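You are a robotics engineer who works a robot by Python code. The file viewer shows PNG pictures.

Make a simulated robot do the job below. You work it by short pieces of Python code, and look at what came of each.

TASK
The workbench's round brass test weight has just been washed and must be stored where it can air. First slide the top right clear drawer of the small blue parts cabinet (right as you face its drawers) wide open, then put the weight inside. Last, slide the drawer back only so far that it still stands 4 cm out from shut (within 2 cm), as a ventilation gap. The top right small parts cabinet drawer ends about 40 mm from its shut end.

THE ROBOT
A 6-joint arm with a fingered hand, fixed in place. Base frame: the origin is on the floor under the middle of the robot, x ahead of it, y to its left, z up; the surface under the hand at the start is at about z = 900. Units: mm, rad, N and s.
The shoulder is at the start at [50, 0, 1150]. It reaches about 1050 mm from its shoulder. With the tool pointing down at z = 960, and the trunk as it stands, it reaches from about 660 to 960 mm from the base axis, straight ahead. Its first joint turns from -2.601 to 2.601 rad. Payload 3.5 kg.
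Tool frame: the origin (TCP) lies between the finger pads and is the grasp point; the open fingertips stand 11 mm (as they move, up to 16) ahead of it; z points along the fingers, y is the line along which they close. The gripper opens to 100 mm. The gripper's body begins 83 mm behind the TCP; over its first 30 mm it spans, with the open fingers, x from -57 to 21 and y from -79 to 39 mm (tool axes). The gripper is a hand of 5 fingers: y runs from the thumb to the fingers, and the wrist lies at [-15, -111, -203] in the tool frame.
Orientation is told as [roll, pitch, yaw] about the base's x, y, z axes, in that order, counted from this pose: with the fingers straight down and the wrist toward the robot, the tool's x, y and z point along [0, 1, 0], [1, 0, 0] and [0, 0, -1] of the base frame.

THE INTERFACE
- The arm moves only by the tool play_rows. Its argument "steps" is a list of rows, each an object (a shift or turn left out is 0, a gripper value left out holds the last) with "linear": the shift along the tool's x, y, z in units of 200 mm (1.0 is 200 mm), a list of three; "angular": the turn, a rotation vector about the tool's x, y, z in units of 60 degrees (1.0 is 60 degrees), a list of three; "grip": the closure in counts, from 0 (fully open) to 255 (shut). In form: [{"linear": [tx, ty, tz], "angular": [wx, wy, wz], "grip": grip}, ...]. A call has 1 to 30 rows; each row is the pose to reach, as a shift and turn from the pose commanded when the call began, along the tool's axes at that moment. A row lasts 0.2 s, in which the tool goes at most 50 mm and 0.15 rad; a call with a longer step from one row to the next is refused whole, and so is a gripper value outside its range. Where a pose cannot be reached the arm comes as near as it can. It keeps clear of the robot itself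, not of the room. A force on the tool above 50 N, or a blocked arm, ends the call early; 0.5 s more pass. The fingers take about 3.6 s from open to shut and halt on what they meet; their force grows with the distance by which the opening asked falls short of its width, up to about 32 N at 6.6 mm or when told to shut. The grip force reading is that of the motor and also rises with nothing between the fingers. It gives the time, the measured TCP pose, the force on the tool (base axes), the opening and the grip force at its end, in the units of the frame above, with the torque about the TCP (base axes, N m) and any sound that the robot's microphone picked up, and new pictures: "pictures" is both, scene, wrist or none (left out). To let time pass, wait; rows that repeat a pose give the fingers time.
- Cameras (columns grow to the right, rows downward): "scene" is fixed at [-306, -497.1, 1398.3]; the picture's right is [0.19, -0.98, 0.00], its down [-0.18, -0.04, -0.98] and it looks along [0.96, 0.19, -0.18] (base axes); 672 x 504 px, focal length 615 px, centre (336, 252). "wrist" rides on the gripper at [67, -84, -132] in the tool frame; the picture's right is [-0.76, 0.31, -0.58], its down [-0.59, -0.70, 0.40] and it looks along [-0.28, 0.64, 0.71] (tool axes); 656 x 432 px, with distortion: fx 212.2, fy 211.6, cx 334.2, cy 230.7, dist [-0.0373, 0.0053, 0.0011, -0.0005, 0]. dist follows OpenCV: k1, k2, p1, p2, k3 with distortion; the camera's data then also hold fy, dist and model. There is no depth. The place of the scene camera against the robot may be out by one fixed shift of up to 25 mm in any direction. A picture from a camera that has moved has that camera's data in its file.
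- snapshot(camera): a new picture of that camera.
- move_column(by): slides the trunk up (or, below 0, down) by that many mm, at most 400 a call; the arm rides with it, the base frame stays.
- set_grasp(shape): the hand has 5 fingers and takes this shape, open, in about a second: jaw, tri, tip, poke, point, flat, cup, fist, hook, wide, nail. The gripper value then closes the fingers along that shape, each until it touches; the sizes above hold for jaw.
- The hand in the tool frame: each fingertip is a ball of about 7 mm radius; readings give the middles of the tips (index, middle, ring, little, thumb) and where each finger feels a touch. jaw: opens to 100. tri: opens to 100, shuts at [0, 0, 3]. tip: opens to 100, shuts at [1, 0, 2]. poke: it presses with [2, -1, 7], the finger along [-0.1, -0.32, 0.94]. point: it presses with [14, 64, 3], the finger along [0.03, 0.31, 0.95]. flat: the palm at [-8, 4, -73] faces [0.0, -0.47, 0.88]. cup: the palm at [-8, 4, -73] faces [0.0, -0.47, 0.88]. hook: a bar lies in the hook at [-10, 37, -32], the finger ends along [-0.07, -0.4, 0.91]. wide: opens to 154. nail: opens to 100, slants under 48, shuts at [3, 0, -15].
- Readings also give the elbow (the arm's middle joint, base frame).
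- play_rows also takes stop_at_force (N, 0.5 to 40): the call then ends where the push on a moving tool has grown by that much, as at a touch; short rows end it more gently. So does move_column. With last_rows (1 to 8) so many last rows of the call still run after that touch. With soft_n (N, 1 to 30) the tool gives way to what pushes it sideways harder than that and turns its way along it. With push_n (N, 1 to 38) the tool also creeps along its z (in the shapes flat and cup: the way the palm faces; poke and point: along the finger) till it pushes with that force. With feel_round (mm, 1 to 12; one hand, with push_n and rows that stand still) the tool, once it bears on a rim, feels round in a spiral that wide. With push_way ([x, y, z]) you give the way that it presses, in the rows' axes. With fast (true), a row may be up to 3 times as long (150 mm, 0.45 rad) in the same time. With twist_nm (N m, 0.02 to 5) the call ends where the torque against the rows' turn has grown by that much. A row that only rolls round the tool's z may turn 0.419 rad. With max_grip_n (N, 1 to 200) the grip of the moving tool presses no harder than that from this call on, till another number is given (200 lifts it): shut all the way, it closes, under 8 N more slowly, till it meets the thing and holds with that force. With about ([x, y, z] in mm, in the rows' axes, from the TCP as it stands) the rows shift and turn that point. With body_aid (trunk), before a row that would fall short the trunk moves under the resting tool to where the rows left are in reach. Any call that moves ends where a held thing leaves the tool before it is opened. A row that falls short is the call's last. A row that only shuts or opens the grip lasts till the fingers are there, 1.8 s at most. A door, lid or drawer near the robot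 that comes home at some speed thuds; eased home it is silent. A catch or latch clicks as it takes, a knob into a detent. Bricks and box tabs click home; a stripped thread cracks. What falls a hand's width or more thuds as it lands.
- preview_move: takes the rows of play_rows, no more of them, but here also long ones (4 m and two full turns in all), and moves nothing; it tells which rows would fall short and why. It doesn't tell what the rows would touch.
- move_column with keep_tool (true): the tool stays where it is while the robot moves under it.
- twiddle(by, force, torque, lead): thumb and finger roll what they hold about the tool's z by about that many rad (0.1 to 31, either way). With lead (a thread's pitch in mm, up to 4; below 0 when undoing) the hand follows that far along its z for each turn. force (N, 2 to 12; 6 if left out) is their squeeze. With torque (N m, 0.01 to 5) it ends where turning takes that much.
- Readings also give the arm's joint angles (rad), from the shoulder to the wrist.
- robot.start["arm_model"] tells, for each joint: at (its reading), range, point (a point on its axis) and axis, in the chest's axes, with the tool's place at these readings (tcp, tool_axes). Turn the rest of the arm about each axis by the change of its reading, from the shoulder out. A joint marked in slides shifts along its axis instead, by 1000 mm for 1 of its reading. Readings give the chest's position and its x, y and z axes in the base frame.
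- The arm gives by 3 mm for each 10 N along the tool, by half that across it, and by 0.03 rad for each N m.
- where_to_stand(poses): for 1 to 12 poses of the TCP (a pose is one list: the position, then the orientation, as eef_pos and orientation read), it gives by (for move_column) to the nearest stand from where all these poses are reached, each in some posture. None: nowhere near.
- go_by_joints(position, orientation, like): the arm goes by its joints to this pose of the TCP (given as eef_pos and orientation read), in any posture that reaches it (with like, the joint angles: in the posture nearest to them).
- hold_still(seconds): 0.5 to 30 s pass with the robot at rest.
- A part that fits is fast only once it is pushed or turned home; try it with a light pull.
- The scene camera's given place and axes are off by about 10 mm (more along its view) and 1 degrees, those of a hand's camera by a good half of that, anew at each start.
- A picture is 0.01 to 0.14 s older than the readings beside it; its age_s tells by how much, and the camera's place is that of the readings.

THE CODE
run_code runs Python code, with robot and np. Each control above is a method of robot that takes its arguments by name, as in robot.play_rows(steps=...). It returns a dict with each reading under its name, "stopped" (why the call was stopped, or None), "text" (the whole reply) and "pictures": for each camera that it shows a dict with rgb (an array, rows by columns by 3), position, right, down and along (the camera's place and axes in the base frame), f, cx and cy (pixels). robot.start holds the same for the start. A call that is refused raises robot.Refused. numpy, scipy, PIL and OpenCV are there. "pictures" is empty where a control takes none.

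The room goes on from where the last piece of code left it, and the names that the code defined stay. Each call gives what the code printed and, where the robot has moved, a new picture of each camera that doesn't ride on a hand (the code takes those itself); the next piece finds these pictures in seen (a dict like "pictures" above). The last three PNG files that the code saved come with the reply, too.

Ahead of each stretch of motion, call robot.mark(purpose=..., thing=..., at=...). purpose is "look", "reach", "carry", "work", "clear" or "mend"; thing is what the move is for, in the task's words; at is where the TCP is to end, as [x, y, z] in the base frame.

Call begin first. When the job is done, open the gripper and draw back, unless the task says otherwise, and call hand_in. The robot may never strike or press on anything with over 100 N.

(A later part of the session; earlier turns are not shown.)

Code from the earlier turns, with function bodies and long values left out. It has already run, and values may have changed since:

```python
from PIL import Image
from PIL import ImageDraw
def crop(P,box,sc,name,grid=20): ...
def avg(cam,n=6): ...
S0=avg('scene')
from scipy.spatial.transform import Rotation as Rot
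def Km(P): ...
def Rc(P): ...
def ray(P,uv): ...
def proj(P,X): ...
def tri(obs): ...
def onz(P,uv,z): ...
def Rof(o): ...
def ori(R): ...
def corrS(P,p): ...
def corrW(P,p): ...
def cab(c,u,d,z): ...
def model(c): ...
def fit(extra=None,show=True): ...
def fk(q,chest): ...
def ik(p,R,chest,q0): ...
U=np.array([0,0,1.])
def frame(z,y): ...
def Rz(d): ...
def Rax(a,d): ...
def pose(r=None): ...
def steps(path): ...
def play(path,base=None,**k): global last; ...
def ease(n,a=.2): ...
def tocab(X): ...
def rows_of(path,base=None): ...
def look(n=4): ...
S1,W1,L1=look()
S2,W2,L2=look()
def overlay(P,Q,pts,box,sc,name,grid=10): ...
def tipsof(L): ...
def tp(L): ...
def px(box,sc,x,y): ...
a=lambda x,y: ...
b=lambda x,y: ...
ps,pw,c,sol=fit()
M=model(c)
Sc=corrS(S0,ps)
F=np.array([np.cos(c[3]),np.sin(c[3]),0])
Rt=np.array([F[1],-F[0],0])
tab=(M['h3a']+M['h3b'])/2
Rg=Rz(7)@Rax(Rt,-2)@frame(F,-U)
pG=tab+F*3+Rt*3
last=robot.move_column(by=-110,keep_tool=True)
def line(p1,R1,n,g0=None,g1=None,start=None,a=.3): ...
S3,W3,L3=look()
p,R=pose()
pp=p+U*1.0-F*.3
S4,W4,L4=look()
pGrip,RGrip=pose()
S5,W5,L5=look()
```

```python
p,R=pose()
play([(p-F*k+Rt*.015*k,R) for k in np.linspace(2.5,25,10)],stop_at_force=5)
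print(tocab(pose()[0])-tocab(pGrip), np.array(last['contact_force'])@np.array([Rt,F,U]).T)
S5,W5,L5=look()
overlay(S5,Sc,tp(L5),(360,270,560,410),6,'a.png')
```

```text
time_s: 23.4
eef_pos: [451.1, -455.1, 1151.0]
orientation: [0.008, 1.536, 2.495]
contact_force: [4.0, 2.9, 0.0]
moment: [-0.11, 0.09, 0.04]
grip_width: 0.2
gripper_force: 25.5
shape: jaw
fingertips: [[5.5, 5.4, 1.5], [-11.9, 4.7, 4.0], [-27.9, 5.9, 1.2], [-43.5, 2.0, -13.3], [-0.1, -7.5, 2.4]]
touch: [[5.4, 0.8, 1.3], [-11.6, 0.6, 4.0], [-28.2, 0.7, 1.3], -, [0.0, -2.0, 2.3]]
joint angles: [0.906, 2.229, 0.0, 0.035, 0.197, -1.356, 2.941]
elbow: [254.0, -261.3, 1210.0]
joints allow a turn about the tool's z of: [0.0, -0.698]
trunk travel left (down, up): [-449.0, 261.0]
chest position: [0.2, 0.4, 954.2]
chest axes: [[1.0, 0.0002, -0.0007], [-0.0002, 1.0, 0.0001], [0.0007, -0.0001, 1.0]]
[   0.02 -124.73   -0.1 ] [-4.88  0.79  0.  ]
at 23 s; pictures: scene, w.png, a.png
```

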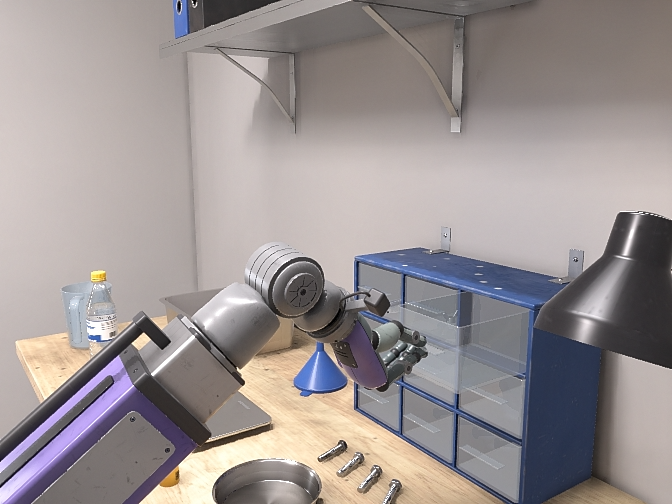

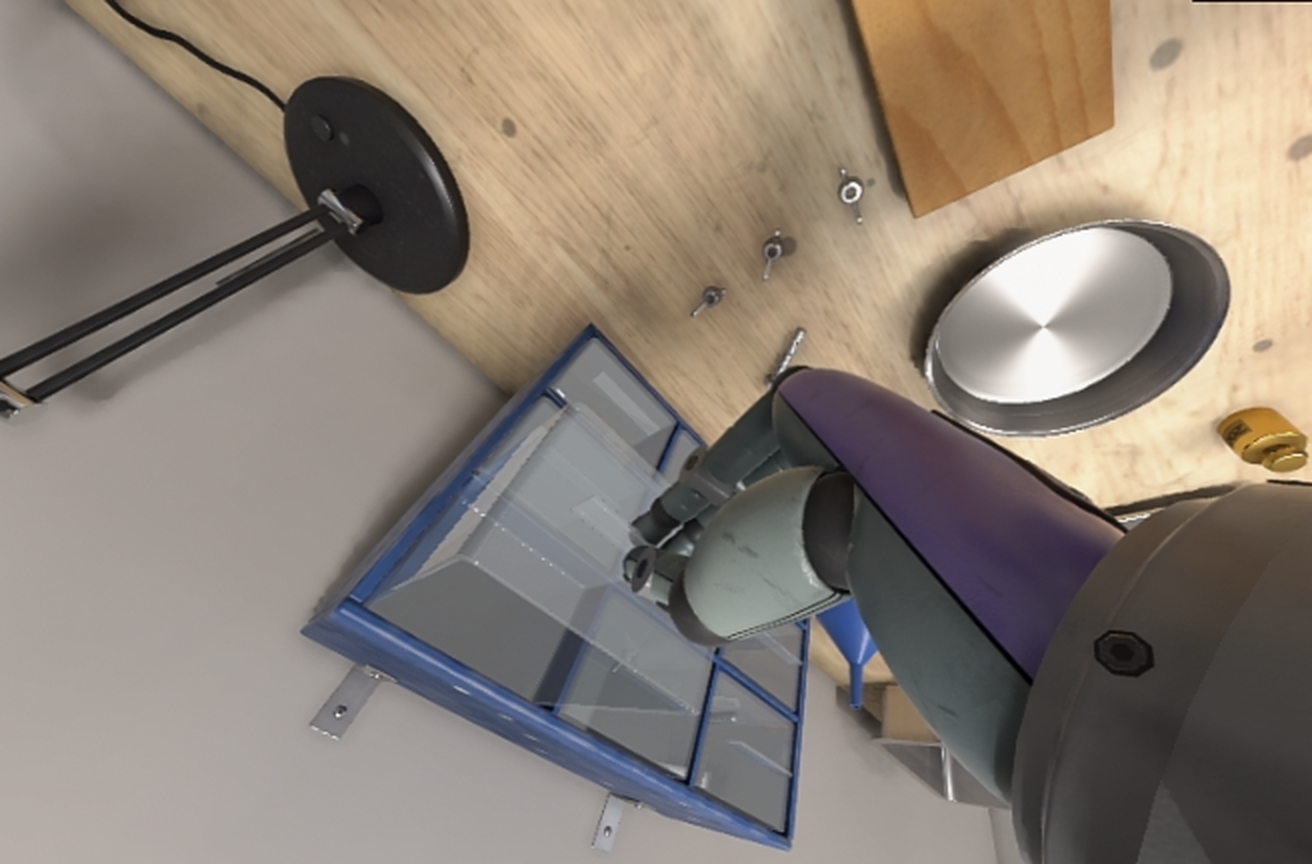

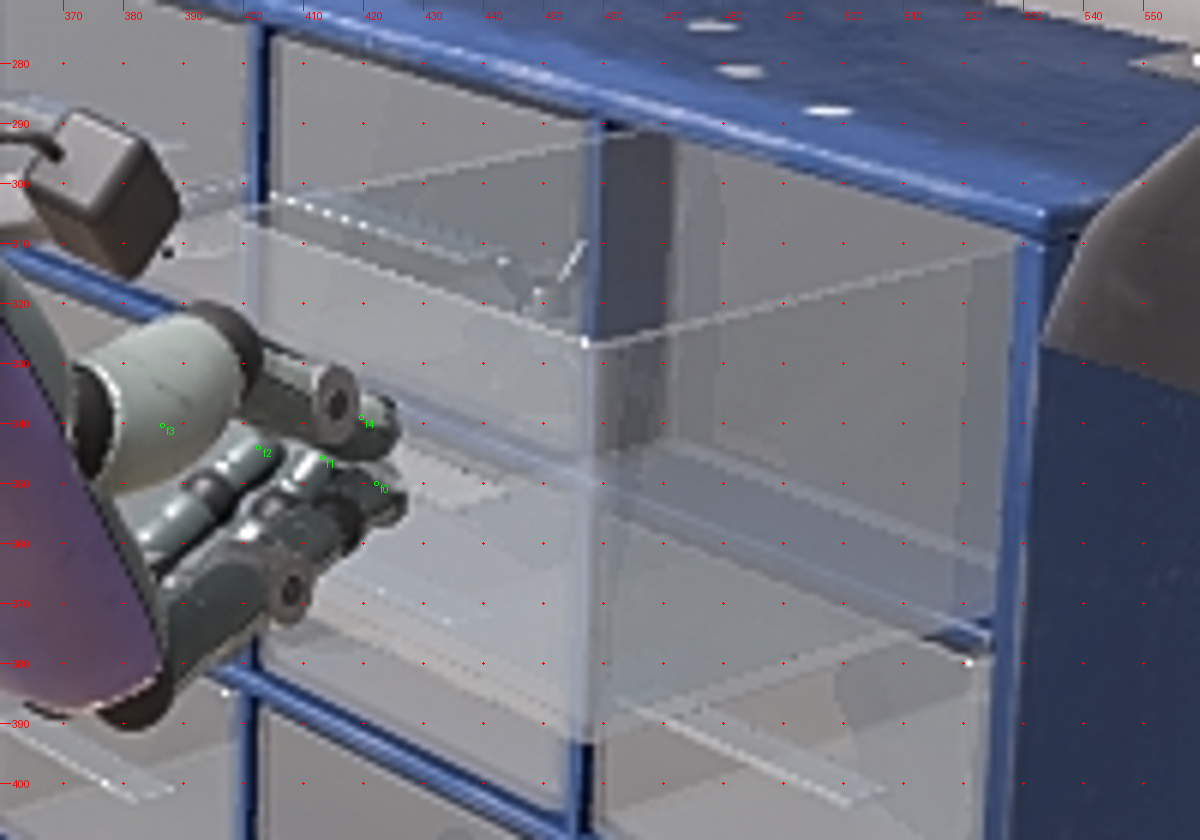

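```python
W5c=corrW(W5,pw)
a=lambda x,y:px((360,270),6,x,y)
for k,s,w in[('frontR',a(586,343),(459/2-.25,556/2-.25)),('frontL',a(188,212),(724/2-.25,714/2-.25)),('frontRbot',a(580,742),(571/2-.25,402/2-.25))]:
    X,e=tri([(Sc,s),(W5c,w)]);print(k,X,tocab(X),e)
crop(W5,(600,195,656,245),16,'b.png',10)
Xk,e=tri([(Sc,(167.5,455.5)),(W5c,(644,229.3))]);print('knob top',Xk,e)
def cyl(P,Q,X,prof,box,sc,name):
    crop(P,box,sc,name,10);im=Image.open(name);d=ImageDraw.Draw(im);t=np.linspace(0,2*np.pi,50)
    for r,z in prof:
        uv=proj(Q,np.c_[X[0]+r*np.cos(t),X[1]+r*np.sin(t),z+0*t]);d.line([((u-box[0]+.5)*sc,(v-box[1]+.5)*sc) for u,v in uv],fill='lime')
    im.save(name)
prof=[(16.5,900),(16.5,930),(11,945)]
cyl(S0,Sc,Xk,prof,(140,435,200,500),12,'a.png');cyl(W5,W5c,Xk,prof,(600,195,656,245),16,'b.png')
print('bowl',[onz(Sc,u,935) for u in[(212,488),(322,485),(270,458)]],'scale',[onz(Sc,u,915) for u in[(152,453),(272,421),(127,417)]])
print('block',tri([(corrW(W1,pw),(972/2,135/2)),(corrW(W2,pw),(1008/2,154/2)),(W5c,(917/2,217/2))]))
print('bottle',onz(Sc,(104,362),900),'funnel',onz(Sc,(320,383),900),'pan',onz(Sc,(208,364),900))
```

```text
frontR [ 419.35 -503.06 1189.64] [ 124.49 -129.01   93.06] [1.2, 1.2]
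frontL [ 571.94 -406.92 1168.5 ] [-51.26 -88.53  71.92] [0.2, 0.2]
frontRbot [ 423.37 -506.2  1103.43] [ 123.88 -123.95    6.85] [2.6, 2.6]
knob top [484.5  -80.54 940.01] [0.7, 0.7]
bowl [array([ 423.  , -176.49,  935.  ]), array([ 458.49, -325.22,  935.  ]), array([ 515.54, -232.  ,  935.  ])] scale [array([529.79, -29.68, 915.  ]), array([ 673.49, -186.8 ,  915.  ]), array([640.64,  76.83, 915.  ])]
block (array([ 378.45, -359.06,  920.11]), [0.6, 1.1, 0.5])
bottle [920.19 294.28 900.  ] funnel [ 890.99 -226.26  900.  ] pan [951.92  50.93 900.  ]
at 23 s; pictures: a.png, b.png
```

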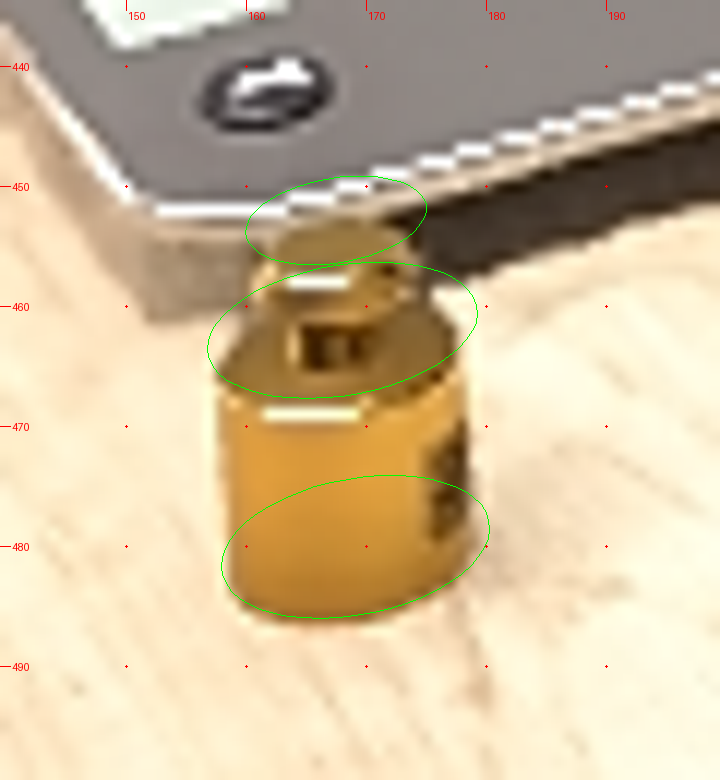

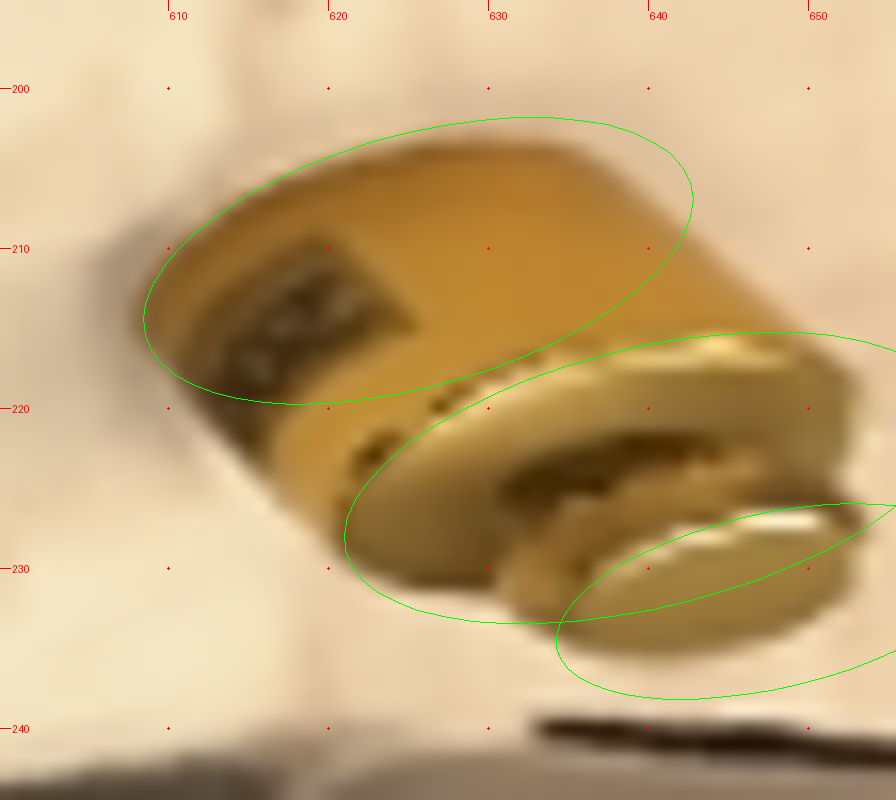

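```python
def toolgrid(S,L,box,sc,name,x=0,ys=range(-70,71,10),zs=range(-90,11,10)):
    crop(S,box,sc,name,0);im=Image.open(name);d=ImageDraw.Draw(im);p,R=pose(L)
    for y in ys:
        for z in zs:
            u,v=proj(Sc,p+R@np.array([x if y<=0 else -11,y,z]))[0];X=(u-box[0]+.5)*sc;Y=(v-box[1]+.5)*sc
            d.ellipse([X-2,Y-2,X+2,Y+2],fill='red' if y%50 else 'yellow')
            if z==zs[-1]:d.text((X+5,Y-5),str(y),fill='red')
            if y in(ys[0],ys[-1]):d.text((X-5,Y+5),str(z),fill='red')
    im.save(name)
toolgrid(S1,L1,(380,220,475,330),9,'a.png');toolgrid(S3,L3,(415,280,510,390),9,'b.png');toolgrid(S2,L2,(380,285,475,395),9,'c.png')
def onplane(P,uv,X0,n):
    o,v=ray(P,uv);return o+v*((X0-o)@n)/(v@n)
a=lambda x,y:px((440,270),9,x,y)
for k,uv in[('TL',a(207,197)),('TR',a(812,352)),('BL',a(188,700)),('BR',a(775,920))]:print(k,tocab(onplane(Sc,uv,c[:3]+F*c[10],F)))
a=lambda x,y:px((360,270),6,x,y)
for k,uv in[('TR',a(588,343)),('BR',a(580,742))]:print(k,tocab(onplane(Sc,uv,c[:3]+F*(c[10]-124.7),F)))
```

```text
TL [ 9.3  -2.72 92.7 ]
TR [130.18  -2.72  94.92]
BL [ 9.03 -2.72  6.32]
BR [129.33  -2.72   7.13]
TR [ 123.25 -127.42   91.24]
BR [ 124.84 -127.42    6.14]
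at 23 s; pictures: a.png, b.png, c.png
```

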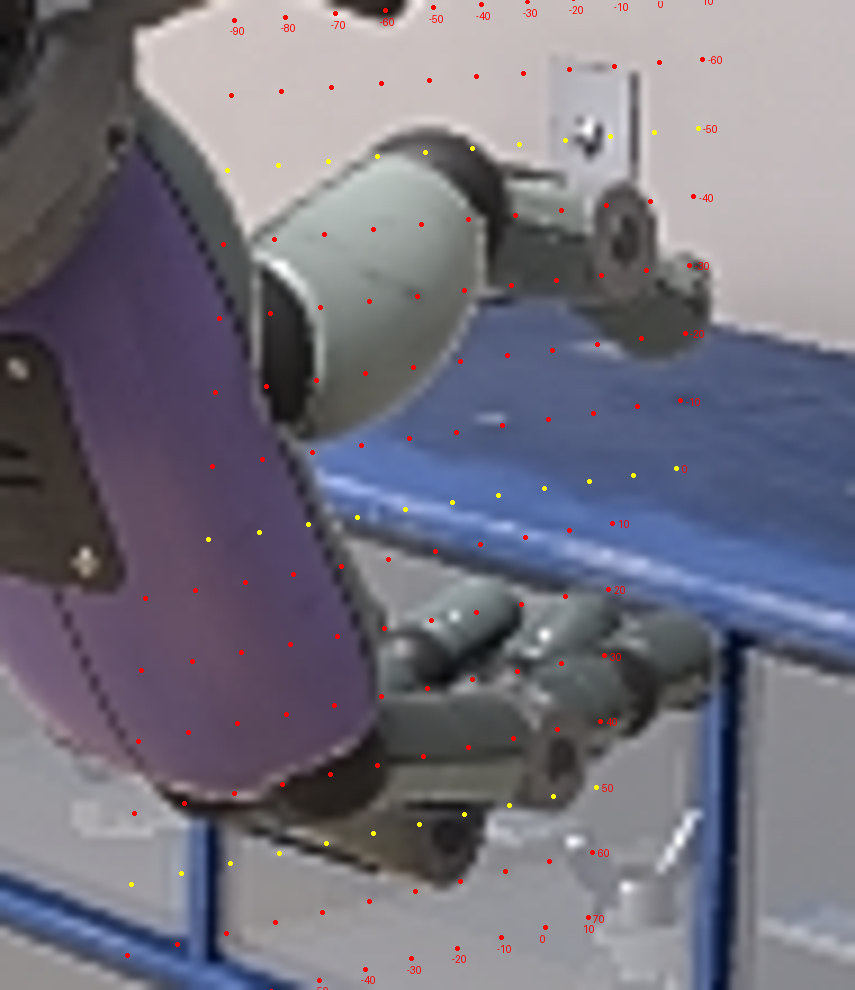

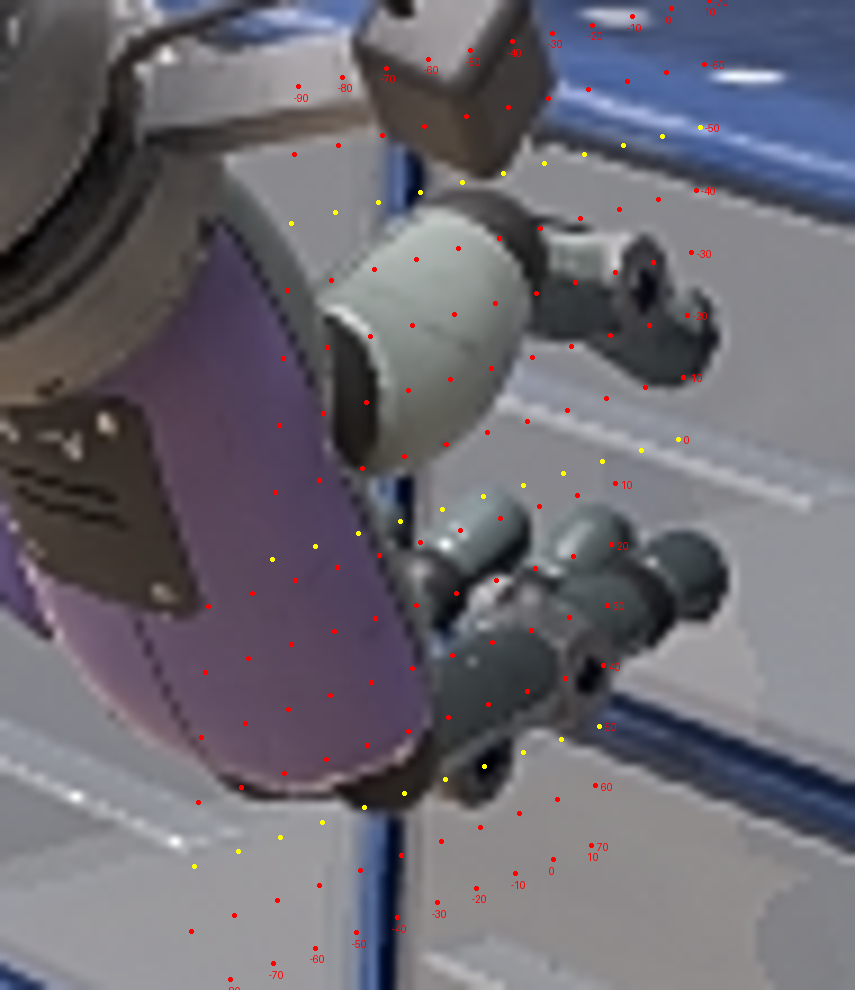

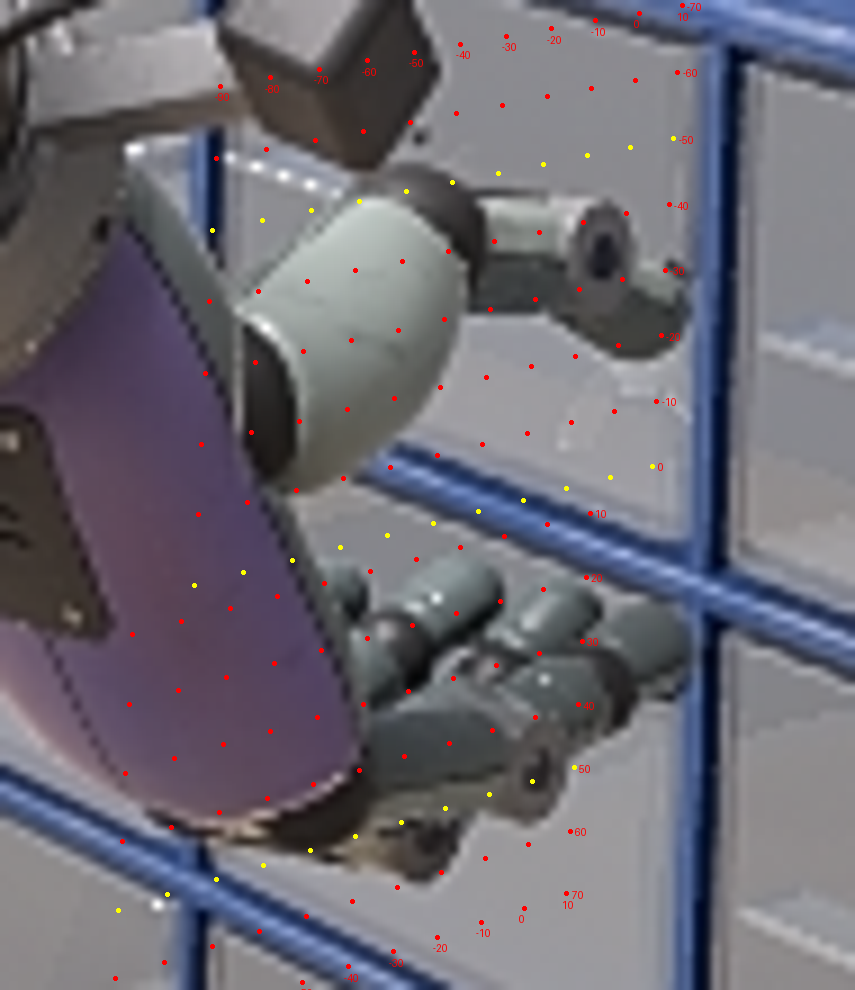

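```python
circ=np.array([[0,-41,13],[6,-27,16],[-15,56,4],[-7,56,4],[8,42,9],[-34,53,4],[-26,53,4],[-47,42,9],[-49,28,9],[15,34,9]])
for yaw in range(-90,100,10):
    R=Rz(yaw)@frame(-U,Rt);P=np.c_[circ[:,:2],0*circ[:,0]]@R.T;u=P@Rt;d=P@F;r=circ[:,2]
    su=(u+r).max()-(u-r).min();sd=(d+r).max()-(d-r).min()
    uc=65.5-((u+r).max()+(u-r).min())/2;dc=-62.5-((d+r).max()+(d-r).min())/2
    q0=[.7,1.9,0,.1,-.5,-1.8,1.5-np.radians(yaw)]
    print(yaw,'clear',round((117-su)/2,1),round((124-sd)/2,1),round(uc),round(dc),ik(cab(c,uc,dc,140),R,1212,q0),'pick',ik(np.array([484,-81,920.]),R,1212,[0,1.4,0,.1,-.5,-1.8,2.2-np.radians(yaw)]))
```

```text
-90 clear 17.5 5.0 82 -60 [ 0.83  1.85  0.    0.35 -0.05 -2.49  3.06] pick [ 0.28  1.41  0.    0.07  0.32 -1.97  3.69]
-80 clear 17.5 4.3 77 -58 [ 0.8   1.85  0.    0.35 -0.19 -2.48  2.84] pick [ 0.24  1.41  0.    0.08  0.24 -2.01  3.54]
-70 clear 18.4 3.5 71 -56 [ 0.77  1.85  0.    0.34 -0.32 -2.44  2.62] pick [ 0.21  1.41  0.    0.08  0.15 -2.04  3.39]
-60 clear 20.3 3.3 65 -52 [ 0.74  1.85  0.    0.33 -0.42 -2.4   2.43] pick [ 0.17  1.41  0.    0.08  0.06 -2.05  3.24]
-50 clear 17.7 4.1 64 -49 [ 0.72  1.86  0.    0.33 -0.52 -2.33  2.23] pick [ 0.14  1.41  0.    0.08 -0.04 -2.05  3.08]
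-40 clear 13.1 6.3 65 -46 [ 0.71  1.86  0.    0.31 -0.59 -2.25  2.06] pick [ 0.1   1.41  0.    0.07 -0.13 -2.04  2.93]
-30 clear 9.6 9.3 65 -44 [ 0.69  1.87  0.    0.3  -0.64 -2.17  1.9 ] pick [ 0.07  1.41  0.    0.07 -0.22 -2.02  2.78]
-20 clear 5.6 12.8 64 -44 [ 0.68  1.87  0.    0.28 -0.67 -2.08  1.75] pick [ 0.04  1.4   0.    0.06 -0.3  -1.98  2.63]
-10 clear 2.8 17.4 63 -45 [ 0.67  1.88  0.    0.27 -0.68 -1.99  1.6 ] pick [ 0.01  1.4   0.    0.04 -0.38 -1.92  2.48]
0 clear 1.5 21.0 62 -46 [ 0.67  1.89  0.    0.25 -0.68 -1.89  1.46] pick [-0.02  1.39  0.    0.03 -0.45 -1.86  2.34]
10 clear 0.8 21.0 61 -51 [ 0.67  1.9   0.    0.22 -0.66 -1.8   1.32] pick [-0.04  1.39  0.    0.01 -0.51 -1.78  2.21]
20 clear 0.0 21.9 59 -57 [ 0.67  1.91  0.    0.2  -0.63 -1.7   1.18] pick [-0.06  1.38  0.   -0.   -0.56 -1.7   2.08]
30 clear -0.2 23.8 55 -63 [ 0.68  1.92  0.    0.18 -0.58 -1.62  1.03] pick [-0.07  1.37  0.   -0.02 -0.61 -1.6   1.95]
40 clear 0.6 21.2 52 -64 [ 0.7   1.93  0.    0.16 -0.52 -1.53  0.87] pick [-0.07  1.37  0.   -0.04 -0.64 -1.5   1.82]
50 clear 2.8 16.6 49 -63 [ 0.72  1.94  0.    0.15 -0.43 -1.45  0.71] pick [-0.07  1.36  0.   -0.06 -0.66 -1.39  1.69]
60 clear 5.8 13.1 47 -63 [ 0.74  1.94  0.    0.14 -0.33 -1.39  0.53] pick [-0.06  1.35  0.   -0.08 -0.66 -1.27  1.54]
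70 clear 9.3 9.1 47 -64 [ 0.77  1.95  0.    0.14 -0.22 -1.34  0.34] pick [-0.04  1.34  0.   -0.1  -0.65 -1.14  1.39]
80 clear 13.9 6.3 48 -65 [ 0.81  1.95  0.    0.13 -0.09 -1.31  0.14] pick [-0.    1.33  0.   -0.11 -0.62 -1.01  1.21]
90 clear 17.5 5.0 48 -66 [ 0.84  1.95  0.    0.13  0.04 -1.31 -0.06] pick [ 0.04  1.32  0.   -0.12 -0.55 -0.89  1.  ]
at 23 s; pictures: none, as the robot has not moved
```

```python
Rp=Rz(2)@frame(-U,Rt);Wt=np.array([484.5,-81,900.])
pP=Wt+U*921-U*900+Rp[:,0]*2.5
p,R=pose();pB=p-F*28
def slerp(A,B,s):return A@Rot.from_rotvec(Rot.from_matrix(A.T@B).as_rotvec()*s).as_matrix()
qn=np.array(last['joint angles']);print('back',ik(pB,R,954,qn),'pick',ik(pP,Rp,1184,[0,1.4,0,.1,-.5,-1.8,2.2]),ik(pP+U*60,Rp,1184,[0,1.4,0,.1,-.5,-1.8,2.2]))
for pm in([495,-270,1090],[510,-270,1080],[505,-230,1060],[510,-300,1100]):
  for s in(.5,.65,.8):
    Rm=slerp(R,Rp,s);print(pm,s,tocab(pm)[:2],ik(np.array(pm),Rm,954,qn),ik(np.array(pm),Rm,1200,qn))
```

```text
back [ 0.91  2.26  0.    0.01  0.2  -1.39  2.94] pick [-0.02  1.45  0.    0.02 -0.47 -1.9   2.29] [-0.02  1.57  0.    0.02 -0.5  -2.    2.23]
[495, -270, 1090] 0.5 [ -94.16 -239.61] [ 0.47  2.25  0.    0.07 -0.21 -1.97  2.46] [ 0.47  1.8   0.   -0.05 -0.19 -1.53  2.55]
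[495, -270, 1090] 0.65 [ -94.16 -239.61] [ 0.44  2.22  0.    0.1  -0.34 -2.1   2.19] [ 0.44  1.8   0.   -0.01 -0.3  -1.7   2.33]
[495, -270, 1090] 0.8 [ -94.16 -239.61] [ 0.4   2.19  0.    0.13 -0.51 -2.19  1.91] [ 0.4   1.78  0.    0.03 -0.43 -1.83  2.11]
[510, -270, 1080] 0.5 [-104.74 -228.97] [ 0.46  2.22  0.    0.07 -0.21 -1.95  2.48] [ 0.46  1.77  0.   -0.03 -0.2  -1.5   2.57]
[510, -270, 1080] 0.65 [-104.74 -228.97] [ 0.43  2.2   0.    0.11 -0.34 -2.08  2.22] [ 0.43  1.77  0.    0.   -0.3  -1.67  2.35]
[510, -270, 1080] 0.8 [-104.74 -228.97] [ 0.39  2.16  0.    0.14 -0.51 -2.17  1.94] [ 0.39  1.76  0.    0.04 -0.42 -1.81  2.13]
[505, -230, 1060] 0.5 [-129.59 -260.71] [ 0.38  2.22  0.    0.04 -0.24 -1.95  2.54] [ 0.38  1.73  0.   -0.06 -0.22 -1.48  2.65]
[505, -230, 1060] 0.65 [-129.59 -260.71] [ 0.35  2.19  0.    0.08 -0.35 -2.09  2.29] [ 0.35  1.74  0.   -0.02 -0.3  -1.66  2.44]
[505, -230, 1060] 0.8 [-129.59 -260.71] [ 0.32  2.15  0.    0.11 -0.51 -2.19  2.01] [ 0.32  1.73  0.    0.02 -0.42 -1.81  2.21]
[510, -300, 1100] 0.5 [ -83.45 -207.83] [ 0.52  2.24  0.    0.09 -0.2  -1.95  2.42] [ 0.52  1.8   0.   -0.02 -0.18 -1.53  2.5 ]
[510, -300, 1100] 0.65 [ -83.45 -207.83] [ 0.48  2.21  0.    0.13 -0.33 -2.08  2.16] [ 0.48  1.81  0.    0.02 -0.29 -1.69  2.29]
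[510, -300, 1100] 0.8 [ -83.45 -207.83] [ 0.44  2.18  0.    0.16 -0.51 -2.17  1.88] [ 0.44  1.79  0.    0.06 -0.43 -1.82  2.07]
at 23 s; pictures: none, as the robot has not moved
```

```python
from scipy.interpolate import CubicSpline
def boxdist(h,lo,hi):return np.linalg.norm(np.maximum(0,np.maximum(np.array(lo)-h,h-np.array(hi))),axis=-1).min()
hp=np.array([[6,30,4],[-11,30,4],[-28,30,0],[-43,30,-11],[0,-30,3],[-11,55,-25],[-30,52,-25],[-50,42,-35],[8,45,-20],[0,-45,-47],[-55,40,-70],[20,40,-70],[20,-75,-100],[-55,-75,-110],[75,-84,-125]])
def clr(p,R,out=125):
    h=tocab(p+hp@R.T);return round(boxdist(h,[4,-out-18,3],[127,0,93])),round(boxdist(h,[-265,-18,-200],[133,160,100]))
Rp=Rz(7)@frame(-U,Rt);pP=np.array([484.5,-81,922.])+Rp[:,0]*2.5
p,R=pose();pm=np.array([515,-285,1085.]);Rm=Rz(-12)@slerp(R,Rp,.53)
def bez(P,s):
    P=np.array(P,float)
    while len(P)>1:P=P[:-1]*(1-s)+P[1:]*s
    return P[0]
pB=p-F*27
rel=[(p-F*.5,R,205),(p-F*1.5,R,205),(p-F*8,R,195),(p-F*18,R,185),(pB,R,175)]
leg1=[(bez([pB,pB-Rt*70-F*25,pm],s),slerp(R,Rm,s),175-45*s) for s in ease(12,.25)]
q=qn
for it in leg1:q=ik(it[0],it[1],954,q);print(q,clr(*it[:2]))
pH=pP+U*65
leg2=[(bez([pm,[510,-130,1040],pH],s),slerp(Rm,Rp,1-(1-s)**1.3),125) for s in ease(13,.25)]
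print()
for it in leg2:q=ik(it[0],it[1],1210,q);print(q,round(q[3]*1000),clr(*it[:2]))
print(steps(rel+leg1+leg2));print(robot.preview_move(steps=rows_of(rel+leg1))['text'])
```

```text
[ 0.91  2.26  0.    0.02  0.2  -1.4   2.93] (21, 146)
[ 0.89  2.27  0.    0.02  0.17 -1.45  2.91] (23, 148)
[ 0.85  2.28  0.    0.03  0.13 -1.52  2.87] (26, 151)
[ 0.81  2.29  0.    0.04  0.08 -1.6   2.83] (29, 154)
[ 0.75  2.3   0.    0.05  0.02 -1.67  2.79] (34, 158)
[ 0.7   2.29  0.    0.06 -0.03 -1.74  2.75] (44, 162)
[ 0.64  2.28  0.    0.07 -0.09 -1.8   2.71] (60, 167)
[ 0.59  2.27  0.    0.07 -0.15 -1.86  2.67] (72, 171)
[ 0.53  2.25  0.    0.08 -0.21 -1.91  2.63] (87, 176)
[ 0.48  2.22  0.    0.09 -0.26 -1.96  2.59] (102, 180)
[ 0.45  2.21  0.    0.09 -0.29 -1.98  2.57] (112, 182)
[ 0.44  2.2   0.    0.09 -0.3  -1.99  2.57] (115, 183)

[ 0.43  1.75  0.   -0.01 -0.28 -1.56  2.69] -11 (120, 186)
[ 0.4   1.74  0.   -0.01 -0.29 -1.59  2.66] -11 (132, 197)
[ 0.35  1.73  0.   -0.01 -0.32 -1.64  2.61] -11 (153, 210)
[ 0.29  1.72  0.   -0.01 -0.36 -1.7   2.54] -9 (174, 217)
[ 0.23  1.7   0.   -0.01 -0.39 -1.75  2.48] -6 (192, 225)
[ 0.18  1.67  0.   -0.   -0.42 -1.8   2.42] -3 (209, 235)
[ 0.13  1.65  0.    0.   -0.44 -1.84  2.36] 1 (225, 246)
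[ 0.08  1.62  0.    0.01 -0.47 -1.87  2.31] 5 (241, 257)
[ 0.04  1.59  0.    0.01 -0.49 -1.9   2.25] 9 (255, 269)
[ 0.01  1.57  0.    0.01 -0.5  -1.92  2.21] 12 (268, 282)
[-0.01  1.54  0.    0.01 -0.51 -1.93  2.18] 13 (278, 292)
[-0.03  1.53  0.    0.01 -0.52 -1.93  2.18] 14 (283, 298)
[-0.03  1.53  0.    0.01 -0.52 -1.93  2.18] 13 (285, 300)
(np.float64(29.143095068247433), 0.13834336918530968)
every row is in reach
fingertips at the last pose, as now bent (base frame): [[512.0, -292.0, 1083.0], [515.0, -276.0, 1075.0], [513.0, -260.0, 1071.0], [507.0, -241.0, 1079.0], [523.0, -285.0, 1087.0]]
at 23 s; pictures: scene
```

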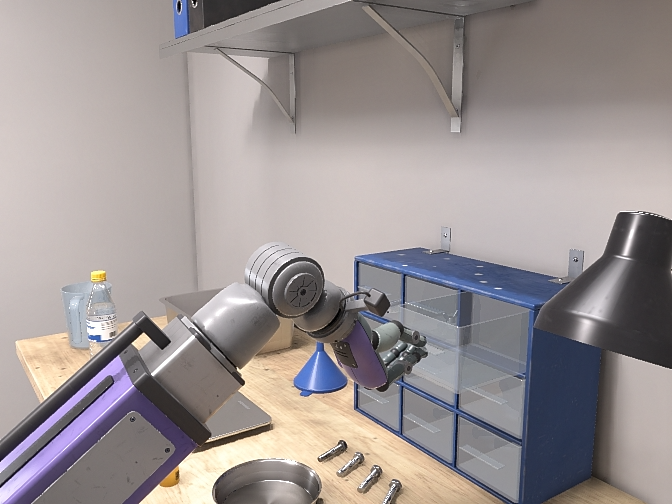

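```python
pm=np.array([535,-300,1075.]);Rm=Rz(-13)@slerp(R,Rp,.53)
leg1=[(bez([pB,pB-Rt*80-F*25,pm],s),slerp(R,Rm,s),175-45*s) for s in ease(12,.25)]
leg2=[(bez([pm,[528,-140,1035],pH],s),slerp(Rm,Rp,1-(1-s)**1.3),125) for s in ease(13,.25)]
q=qn;Q=[]
for it in leg1:q=ik(it[0],it[1],954,q);Q.append(np.r_[q,clr(*it[:2])])
for it in leg2:q=ik(it[0],it[1],1210,q);Q.append(np.r_[q,clr(*it[:2])])
Q=np.array(Q);print(Q.min(0),Q[:,3].min(),steps(rel+leg1+leg2))
assert Q[:,3].min()>.005 and Q[:,4].min()>-1.99
rel[0]=(p,R,205)
robot.mark(purpose='clear',thing='top right clear drawer',at=[float(v) for v in pB])
play(rel)
if not last['stopped'] and 'touch' not in last:
    robot.mark(purpose='reach',thing='round brass test weight',at=[float(v) for v in pP])
    play(leg1,base=(pB,R))
S6,W6,L6=look()
```

```text
[ -0.03   1.53   0.     0.01  -0.52  -1.95   2.18  21.   146.  ] 0.011170905947275314 (np.float64(30.070185380647676), 0.13986786250182193)
time_s: 26.6
eef_pos: [431.6, -434.5, 1150.2]
orientation: [0.003, 1.535, 2.487]
contact_force: [-0.6, 0.3, 0.2]
moment: [-0.05, 0.03, 0.01]
grip_width: 27.8
gripper_force: 0.2
shape: jaw
fingertips: [[5.7, 23.2, 3.8], [-10.8, 23.2, 4.3], [-27.8, 23.4, -0.1], [-42.4, 24.9, -11.7], [0.4, -23.3, 3.1]]
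joint angles: [0.913, 2.262, 0.0, 0.014, 0.201, -1.391, 2.943]
elbow: [235.5, -241.3, 1207.3]
joints allow a turn about the tool's z of: [0.0, -0.175]
trunk travel left (down, up): [-449.0, 261.0]
chest position: [0.1, 0.3, 954.0]
chest axes: [[1.0, 0.0, 0.0], [0.0, 1.0, 0.0001], [0.0, -0.0001, 1.0]]
time_s: 29.2
eef_pos: [536.4, -298.9, 1076.9]
orientation: [0.424, 0.675, -2.922]
contact_force: [-0.5, 0.1, -0.5]
moment: [-0.02, 0.01, -0.01]
grip_width: 47.9
gripper_force: 0.1
shape: jaw
fingertips: [[6.3, 31.9, 4.1], [-11.1, 31.2, 4.6], [-27.6, 31.1, 0.4], [-43.2, 32.9, -13.0], [-0.4, -32.0, 2.8]]
joint angles: [0.447, 2.168, 0.0, 0.11, -0.293, -1.953, 2.597]
elbow: [415.2, -176.1, 1230.7]
joints allow a turn about the tool's z of: [0.175, -1.047]
trunk travel left (down, up): [-449.0, 261.0]
chest position: [0.6, 0.5, 954.0]
chest axes: [[1.0, 0.0, -0.0005], [0.0, 1.0, -0.0001], [0.0005, 0.0001, 1.0]]
at 29 s; pictures: scene, w.png
```

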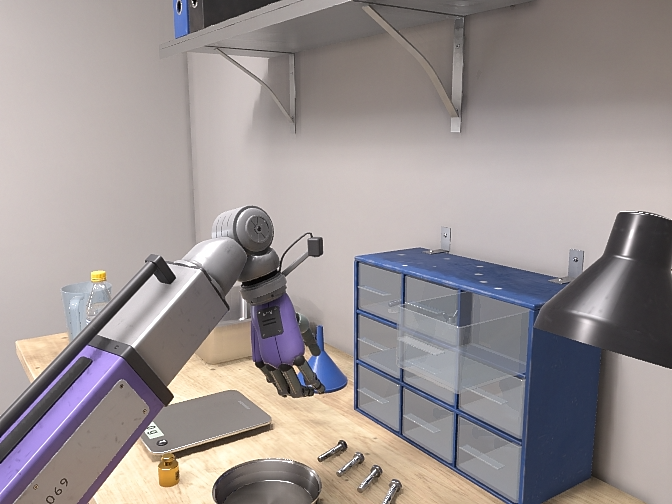

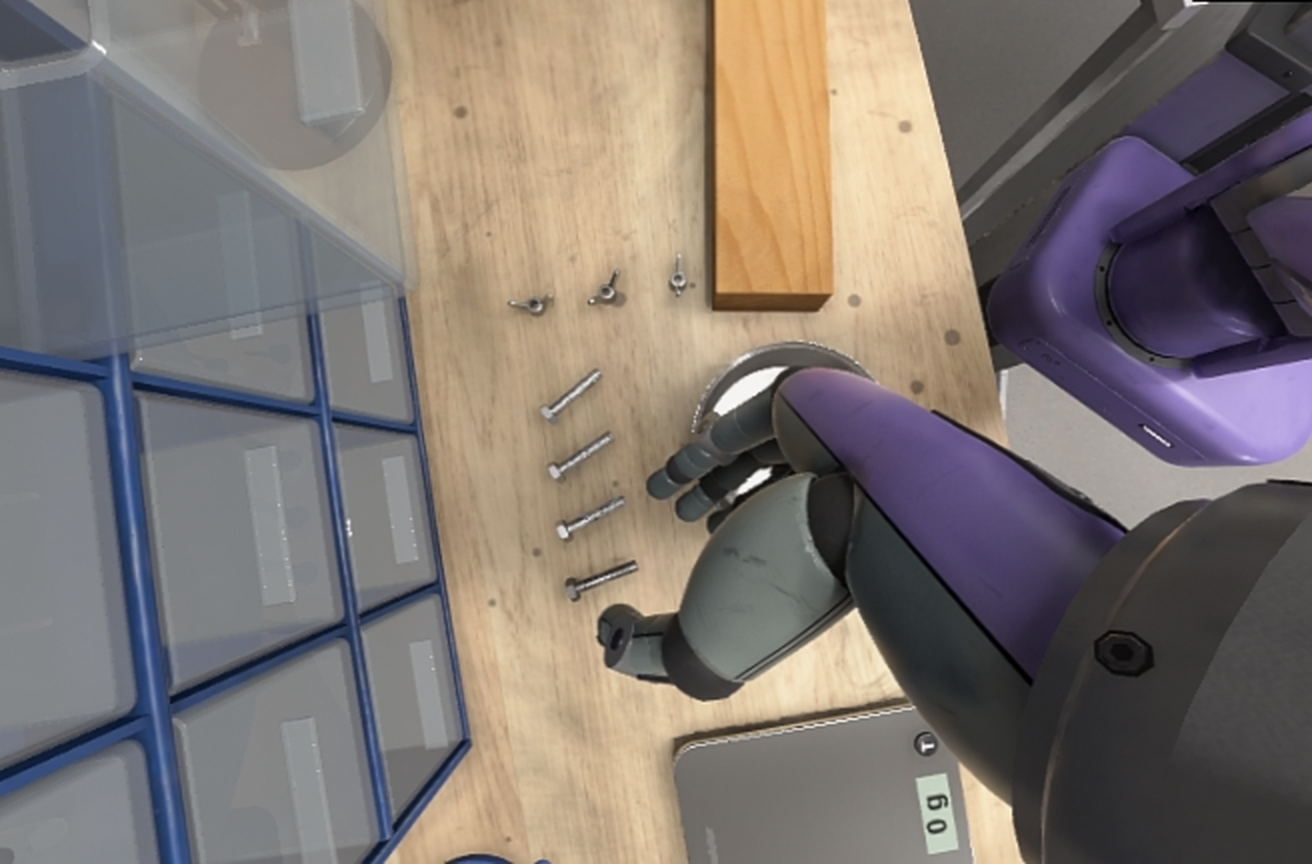

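```python
last=robot.move_column(by=252,keep_tool=True);print(last['text'])
pv=robot.preview_move(steps=rows_of(leg2))['text'];print(pv,steps(leg2))
if not last['stopped'] and pv.startswith('every'):
    play(leg2)
S7,W7,L7=look()
prof=[(15.2,900),(15.2,928),(10,940)];Xw=np.array([484.5,-81])
cyl(S7,Sc,Xw,prof,(120,380,220,500),8,'a.png');cyl(W7,corrW(W7,pw),Xw,prof,(230,220,370,360),7,'b.png')
```

```text
time_s: 33.5
eef_pos: [535.9, -300.1, 1075.8]
orientation: [0.425, 0.675, -2.922]
contact_force: [0.1, 0.7, -0.2]
moment: [-0.03, 0.02, -0.01]
grip_width: 47.9
gripper_force: 0.1
shape: jaw
fingertips: [[6.3, 31.9, 4.1], [-11.1, 31.2, 4.6], [-27.6, 31.1, 0.4], [-43.2, 32.9, -13.0], [-0.4, -32.0, 2.8]]
joint angles: [0.447, 1.733, 0.0, 0.014, -0.271, -1.534, 2.719]
elbow: [401.2, -167.4, 1267.8]
trunk travel left (down, up): [-701.0, 9.0]
chest position: [1.1, -0.7, 1204.6]
chest axes: [[1.0, 0.0, -0.0005], [0.0, 1.0, -0.0001], [0.0005, 0.0001, 1.0]]
every row is in reach
fingertips at the last pose, as now bent (base frame): [[471.0, -112.0, 984.0], [458.0, -100.0, 984.0], [444.0, -91.0, 988.0], [432.0, -82.0, 1001.0], [506.0, -57.0, 984.0]] (np.float64(30.070185380647676), 0.13986786250182193)
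time_s: 37.0
eef_pos: [484.9, -82.5, 987.6]
orientation: [-0.005, 0.002, -2.228]
contact_force: [-0.3, -0.3, -0.6]
moment: [0.0, -0.01, 0.02]
grip_width: 49.4
gripper_force: 0.1
shape: jaw
fingertips: [[6.3, 31.9, 4.1], [-11.1, 31.5, 3.8], [-27.3, 33.5, -0.2], [-43.2, 33.9, -12.4], [-0.8, -33.7, 2.7]]
joint angles: [-0.028, 1.541, 0.0, 0.012, -0.518, -1.937, 2.164]
elbow: [440.3, 8.7, 1192.6]
joints allow a turn about the tool's z of: [0.175, 0.0]
trunk travel left (down, up): [-701.0, 9.0]
chest position: [0.6, 0.3, 1205.5]
chest axes: [[1.0, 0.0, -0.0005], [0.0, 1.0, -0.0006], [0.0005, 0.0006, 1.0]]
at 37 s; pictures: scene, w.png, a.png, b.png
```

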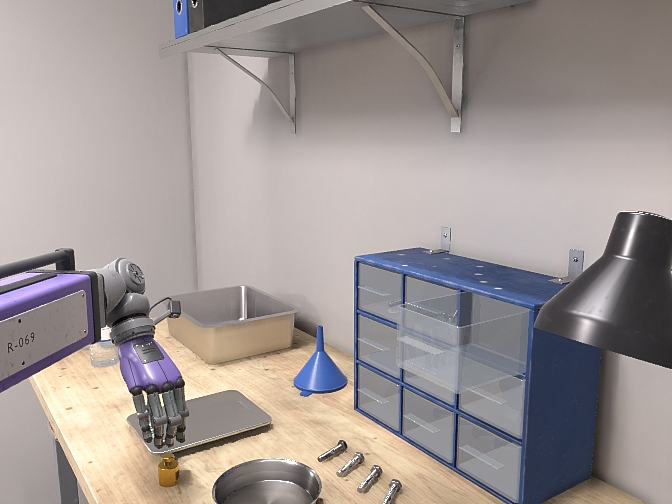

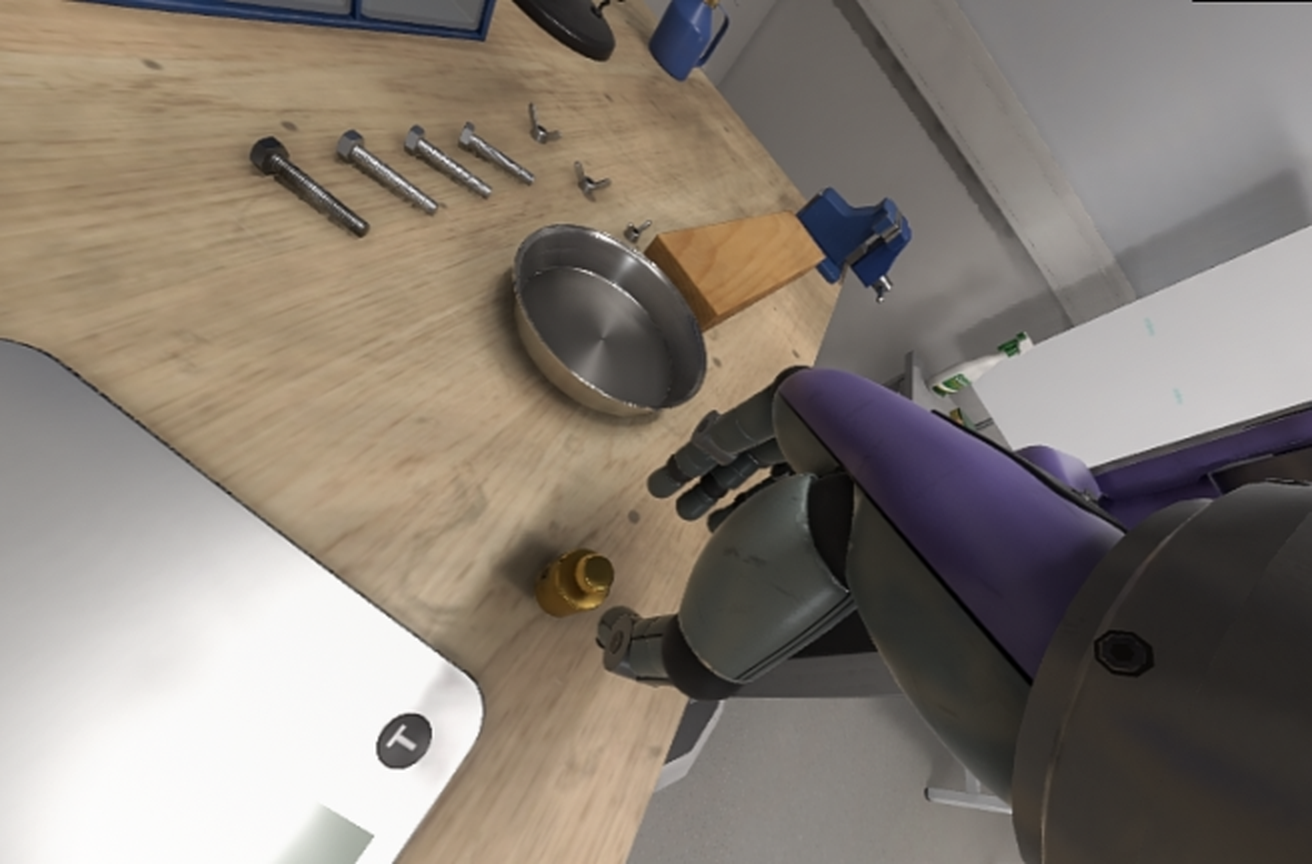

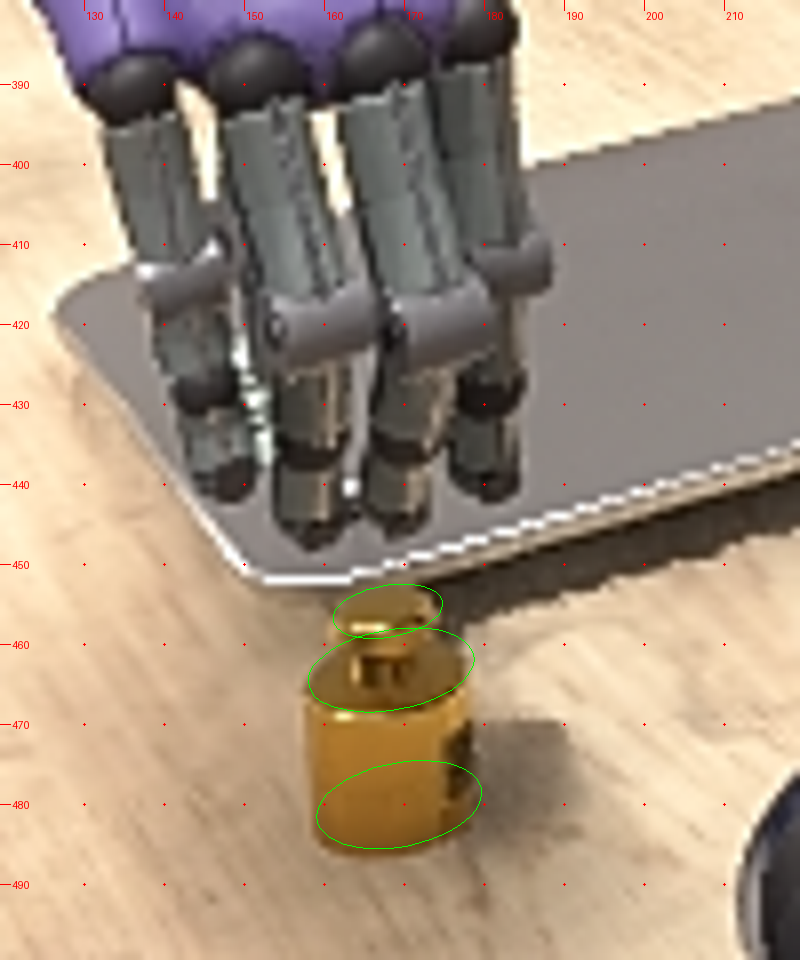

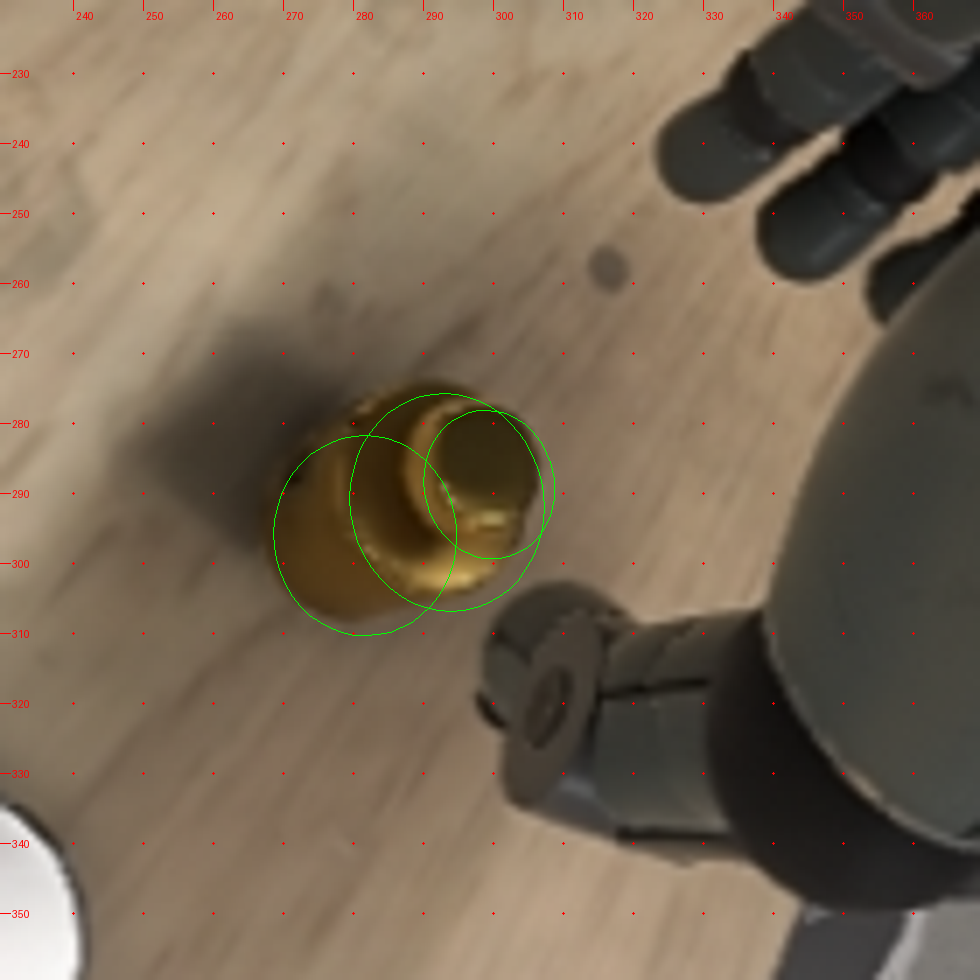

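```python
W7c=corrW(W7,pw);b=lambda x,y:px((230,220),7,x,y)
print(tri([(Sc,(167.5,455.5)),(W5c,(644,229.3)),(W7c,b(487,463))]),tri([(Sc,(167.5,455.5)),(W7c,b(487,463))]))
print(onz(W7c,b(434,487),927),onz(W7c,b(357,520),900),onz(W7c,b(487,463),941))
p,R=pose()
for uv in[(241,355),(238,340),(225,329),(200,310)]:print((onz(W7c,uv,916)-pP)@Rp)
print(tri([(Sc,(161.7,442.3)),(W7c,(202,370.3)),(corrW(W6,pw),(462.5,372))]))
overlay(S7,Sc,tp(L7),(120,380,220,500),8,'a.png')
```

```text
(array([484.07, -82.2 , 940.74]), [1.6, 0.4, 1.8]) (array([484.36, -82.16, 940.91]), [1.7, 1.7])
[486.3 -83.2 927. ] [486.12 -83.23 900.  ] [485.21 -83.64 941.  ]
[  9.86 -65.94   6.  ]
[ 18.42 -57.5    6.  ]
[ 32.58 -54.9    6.  ]
[ 57.8  -51.53   6.  ]
(array([563.17, -32.21, 916.4 ]), [2.1, 1.5, 1.2])
at 37 s; pictures: a.png
```

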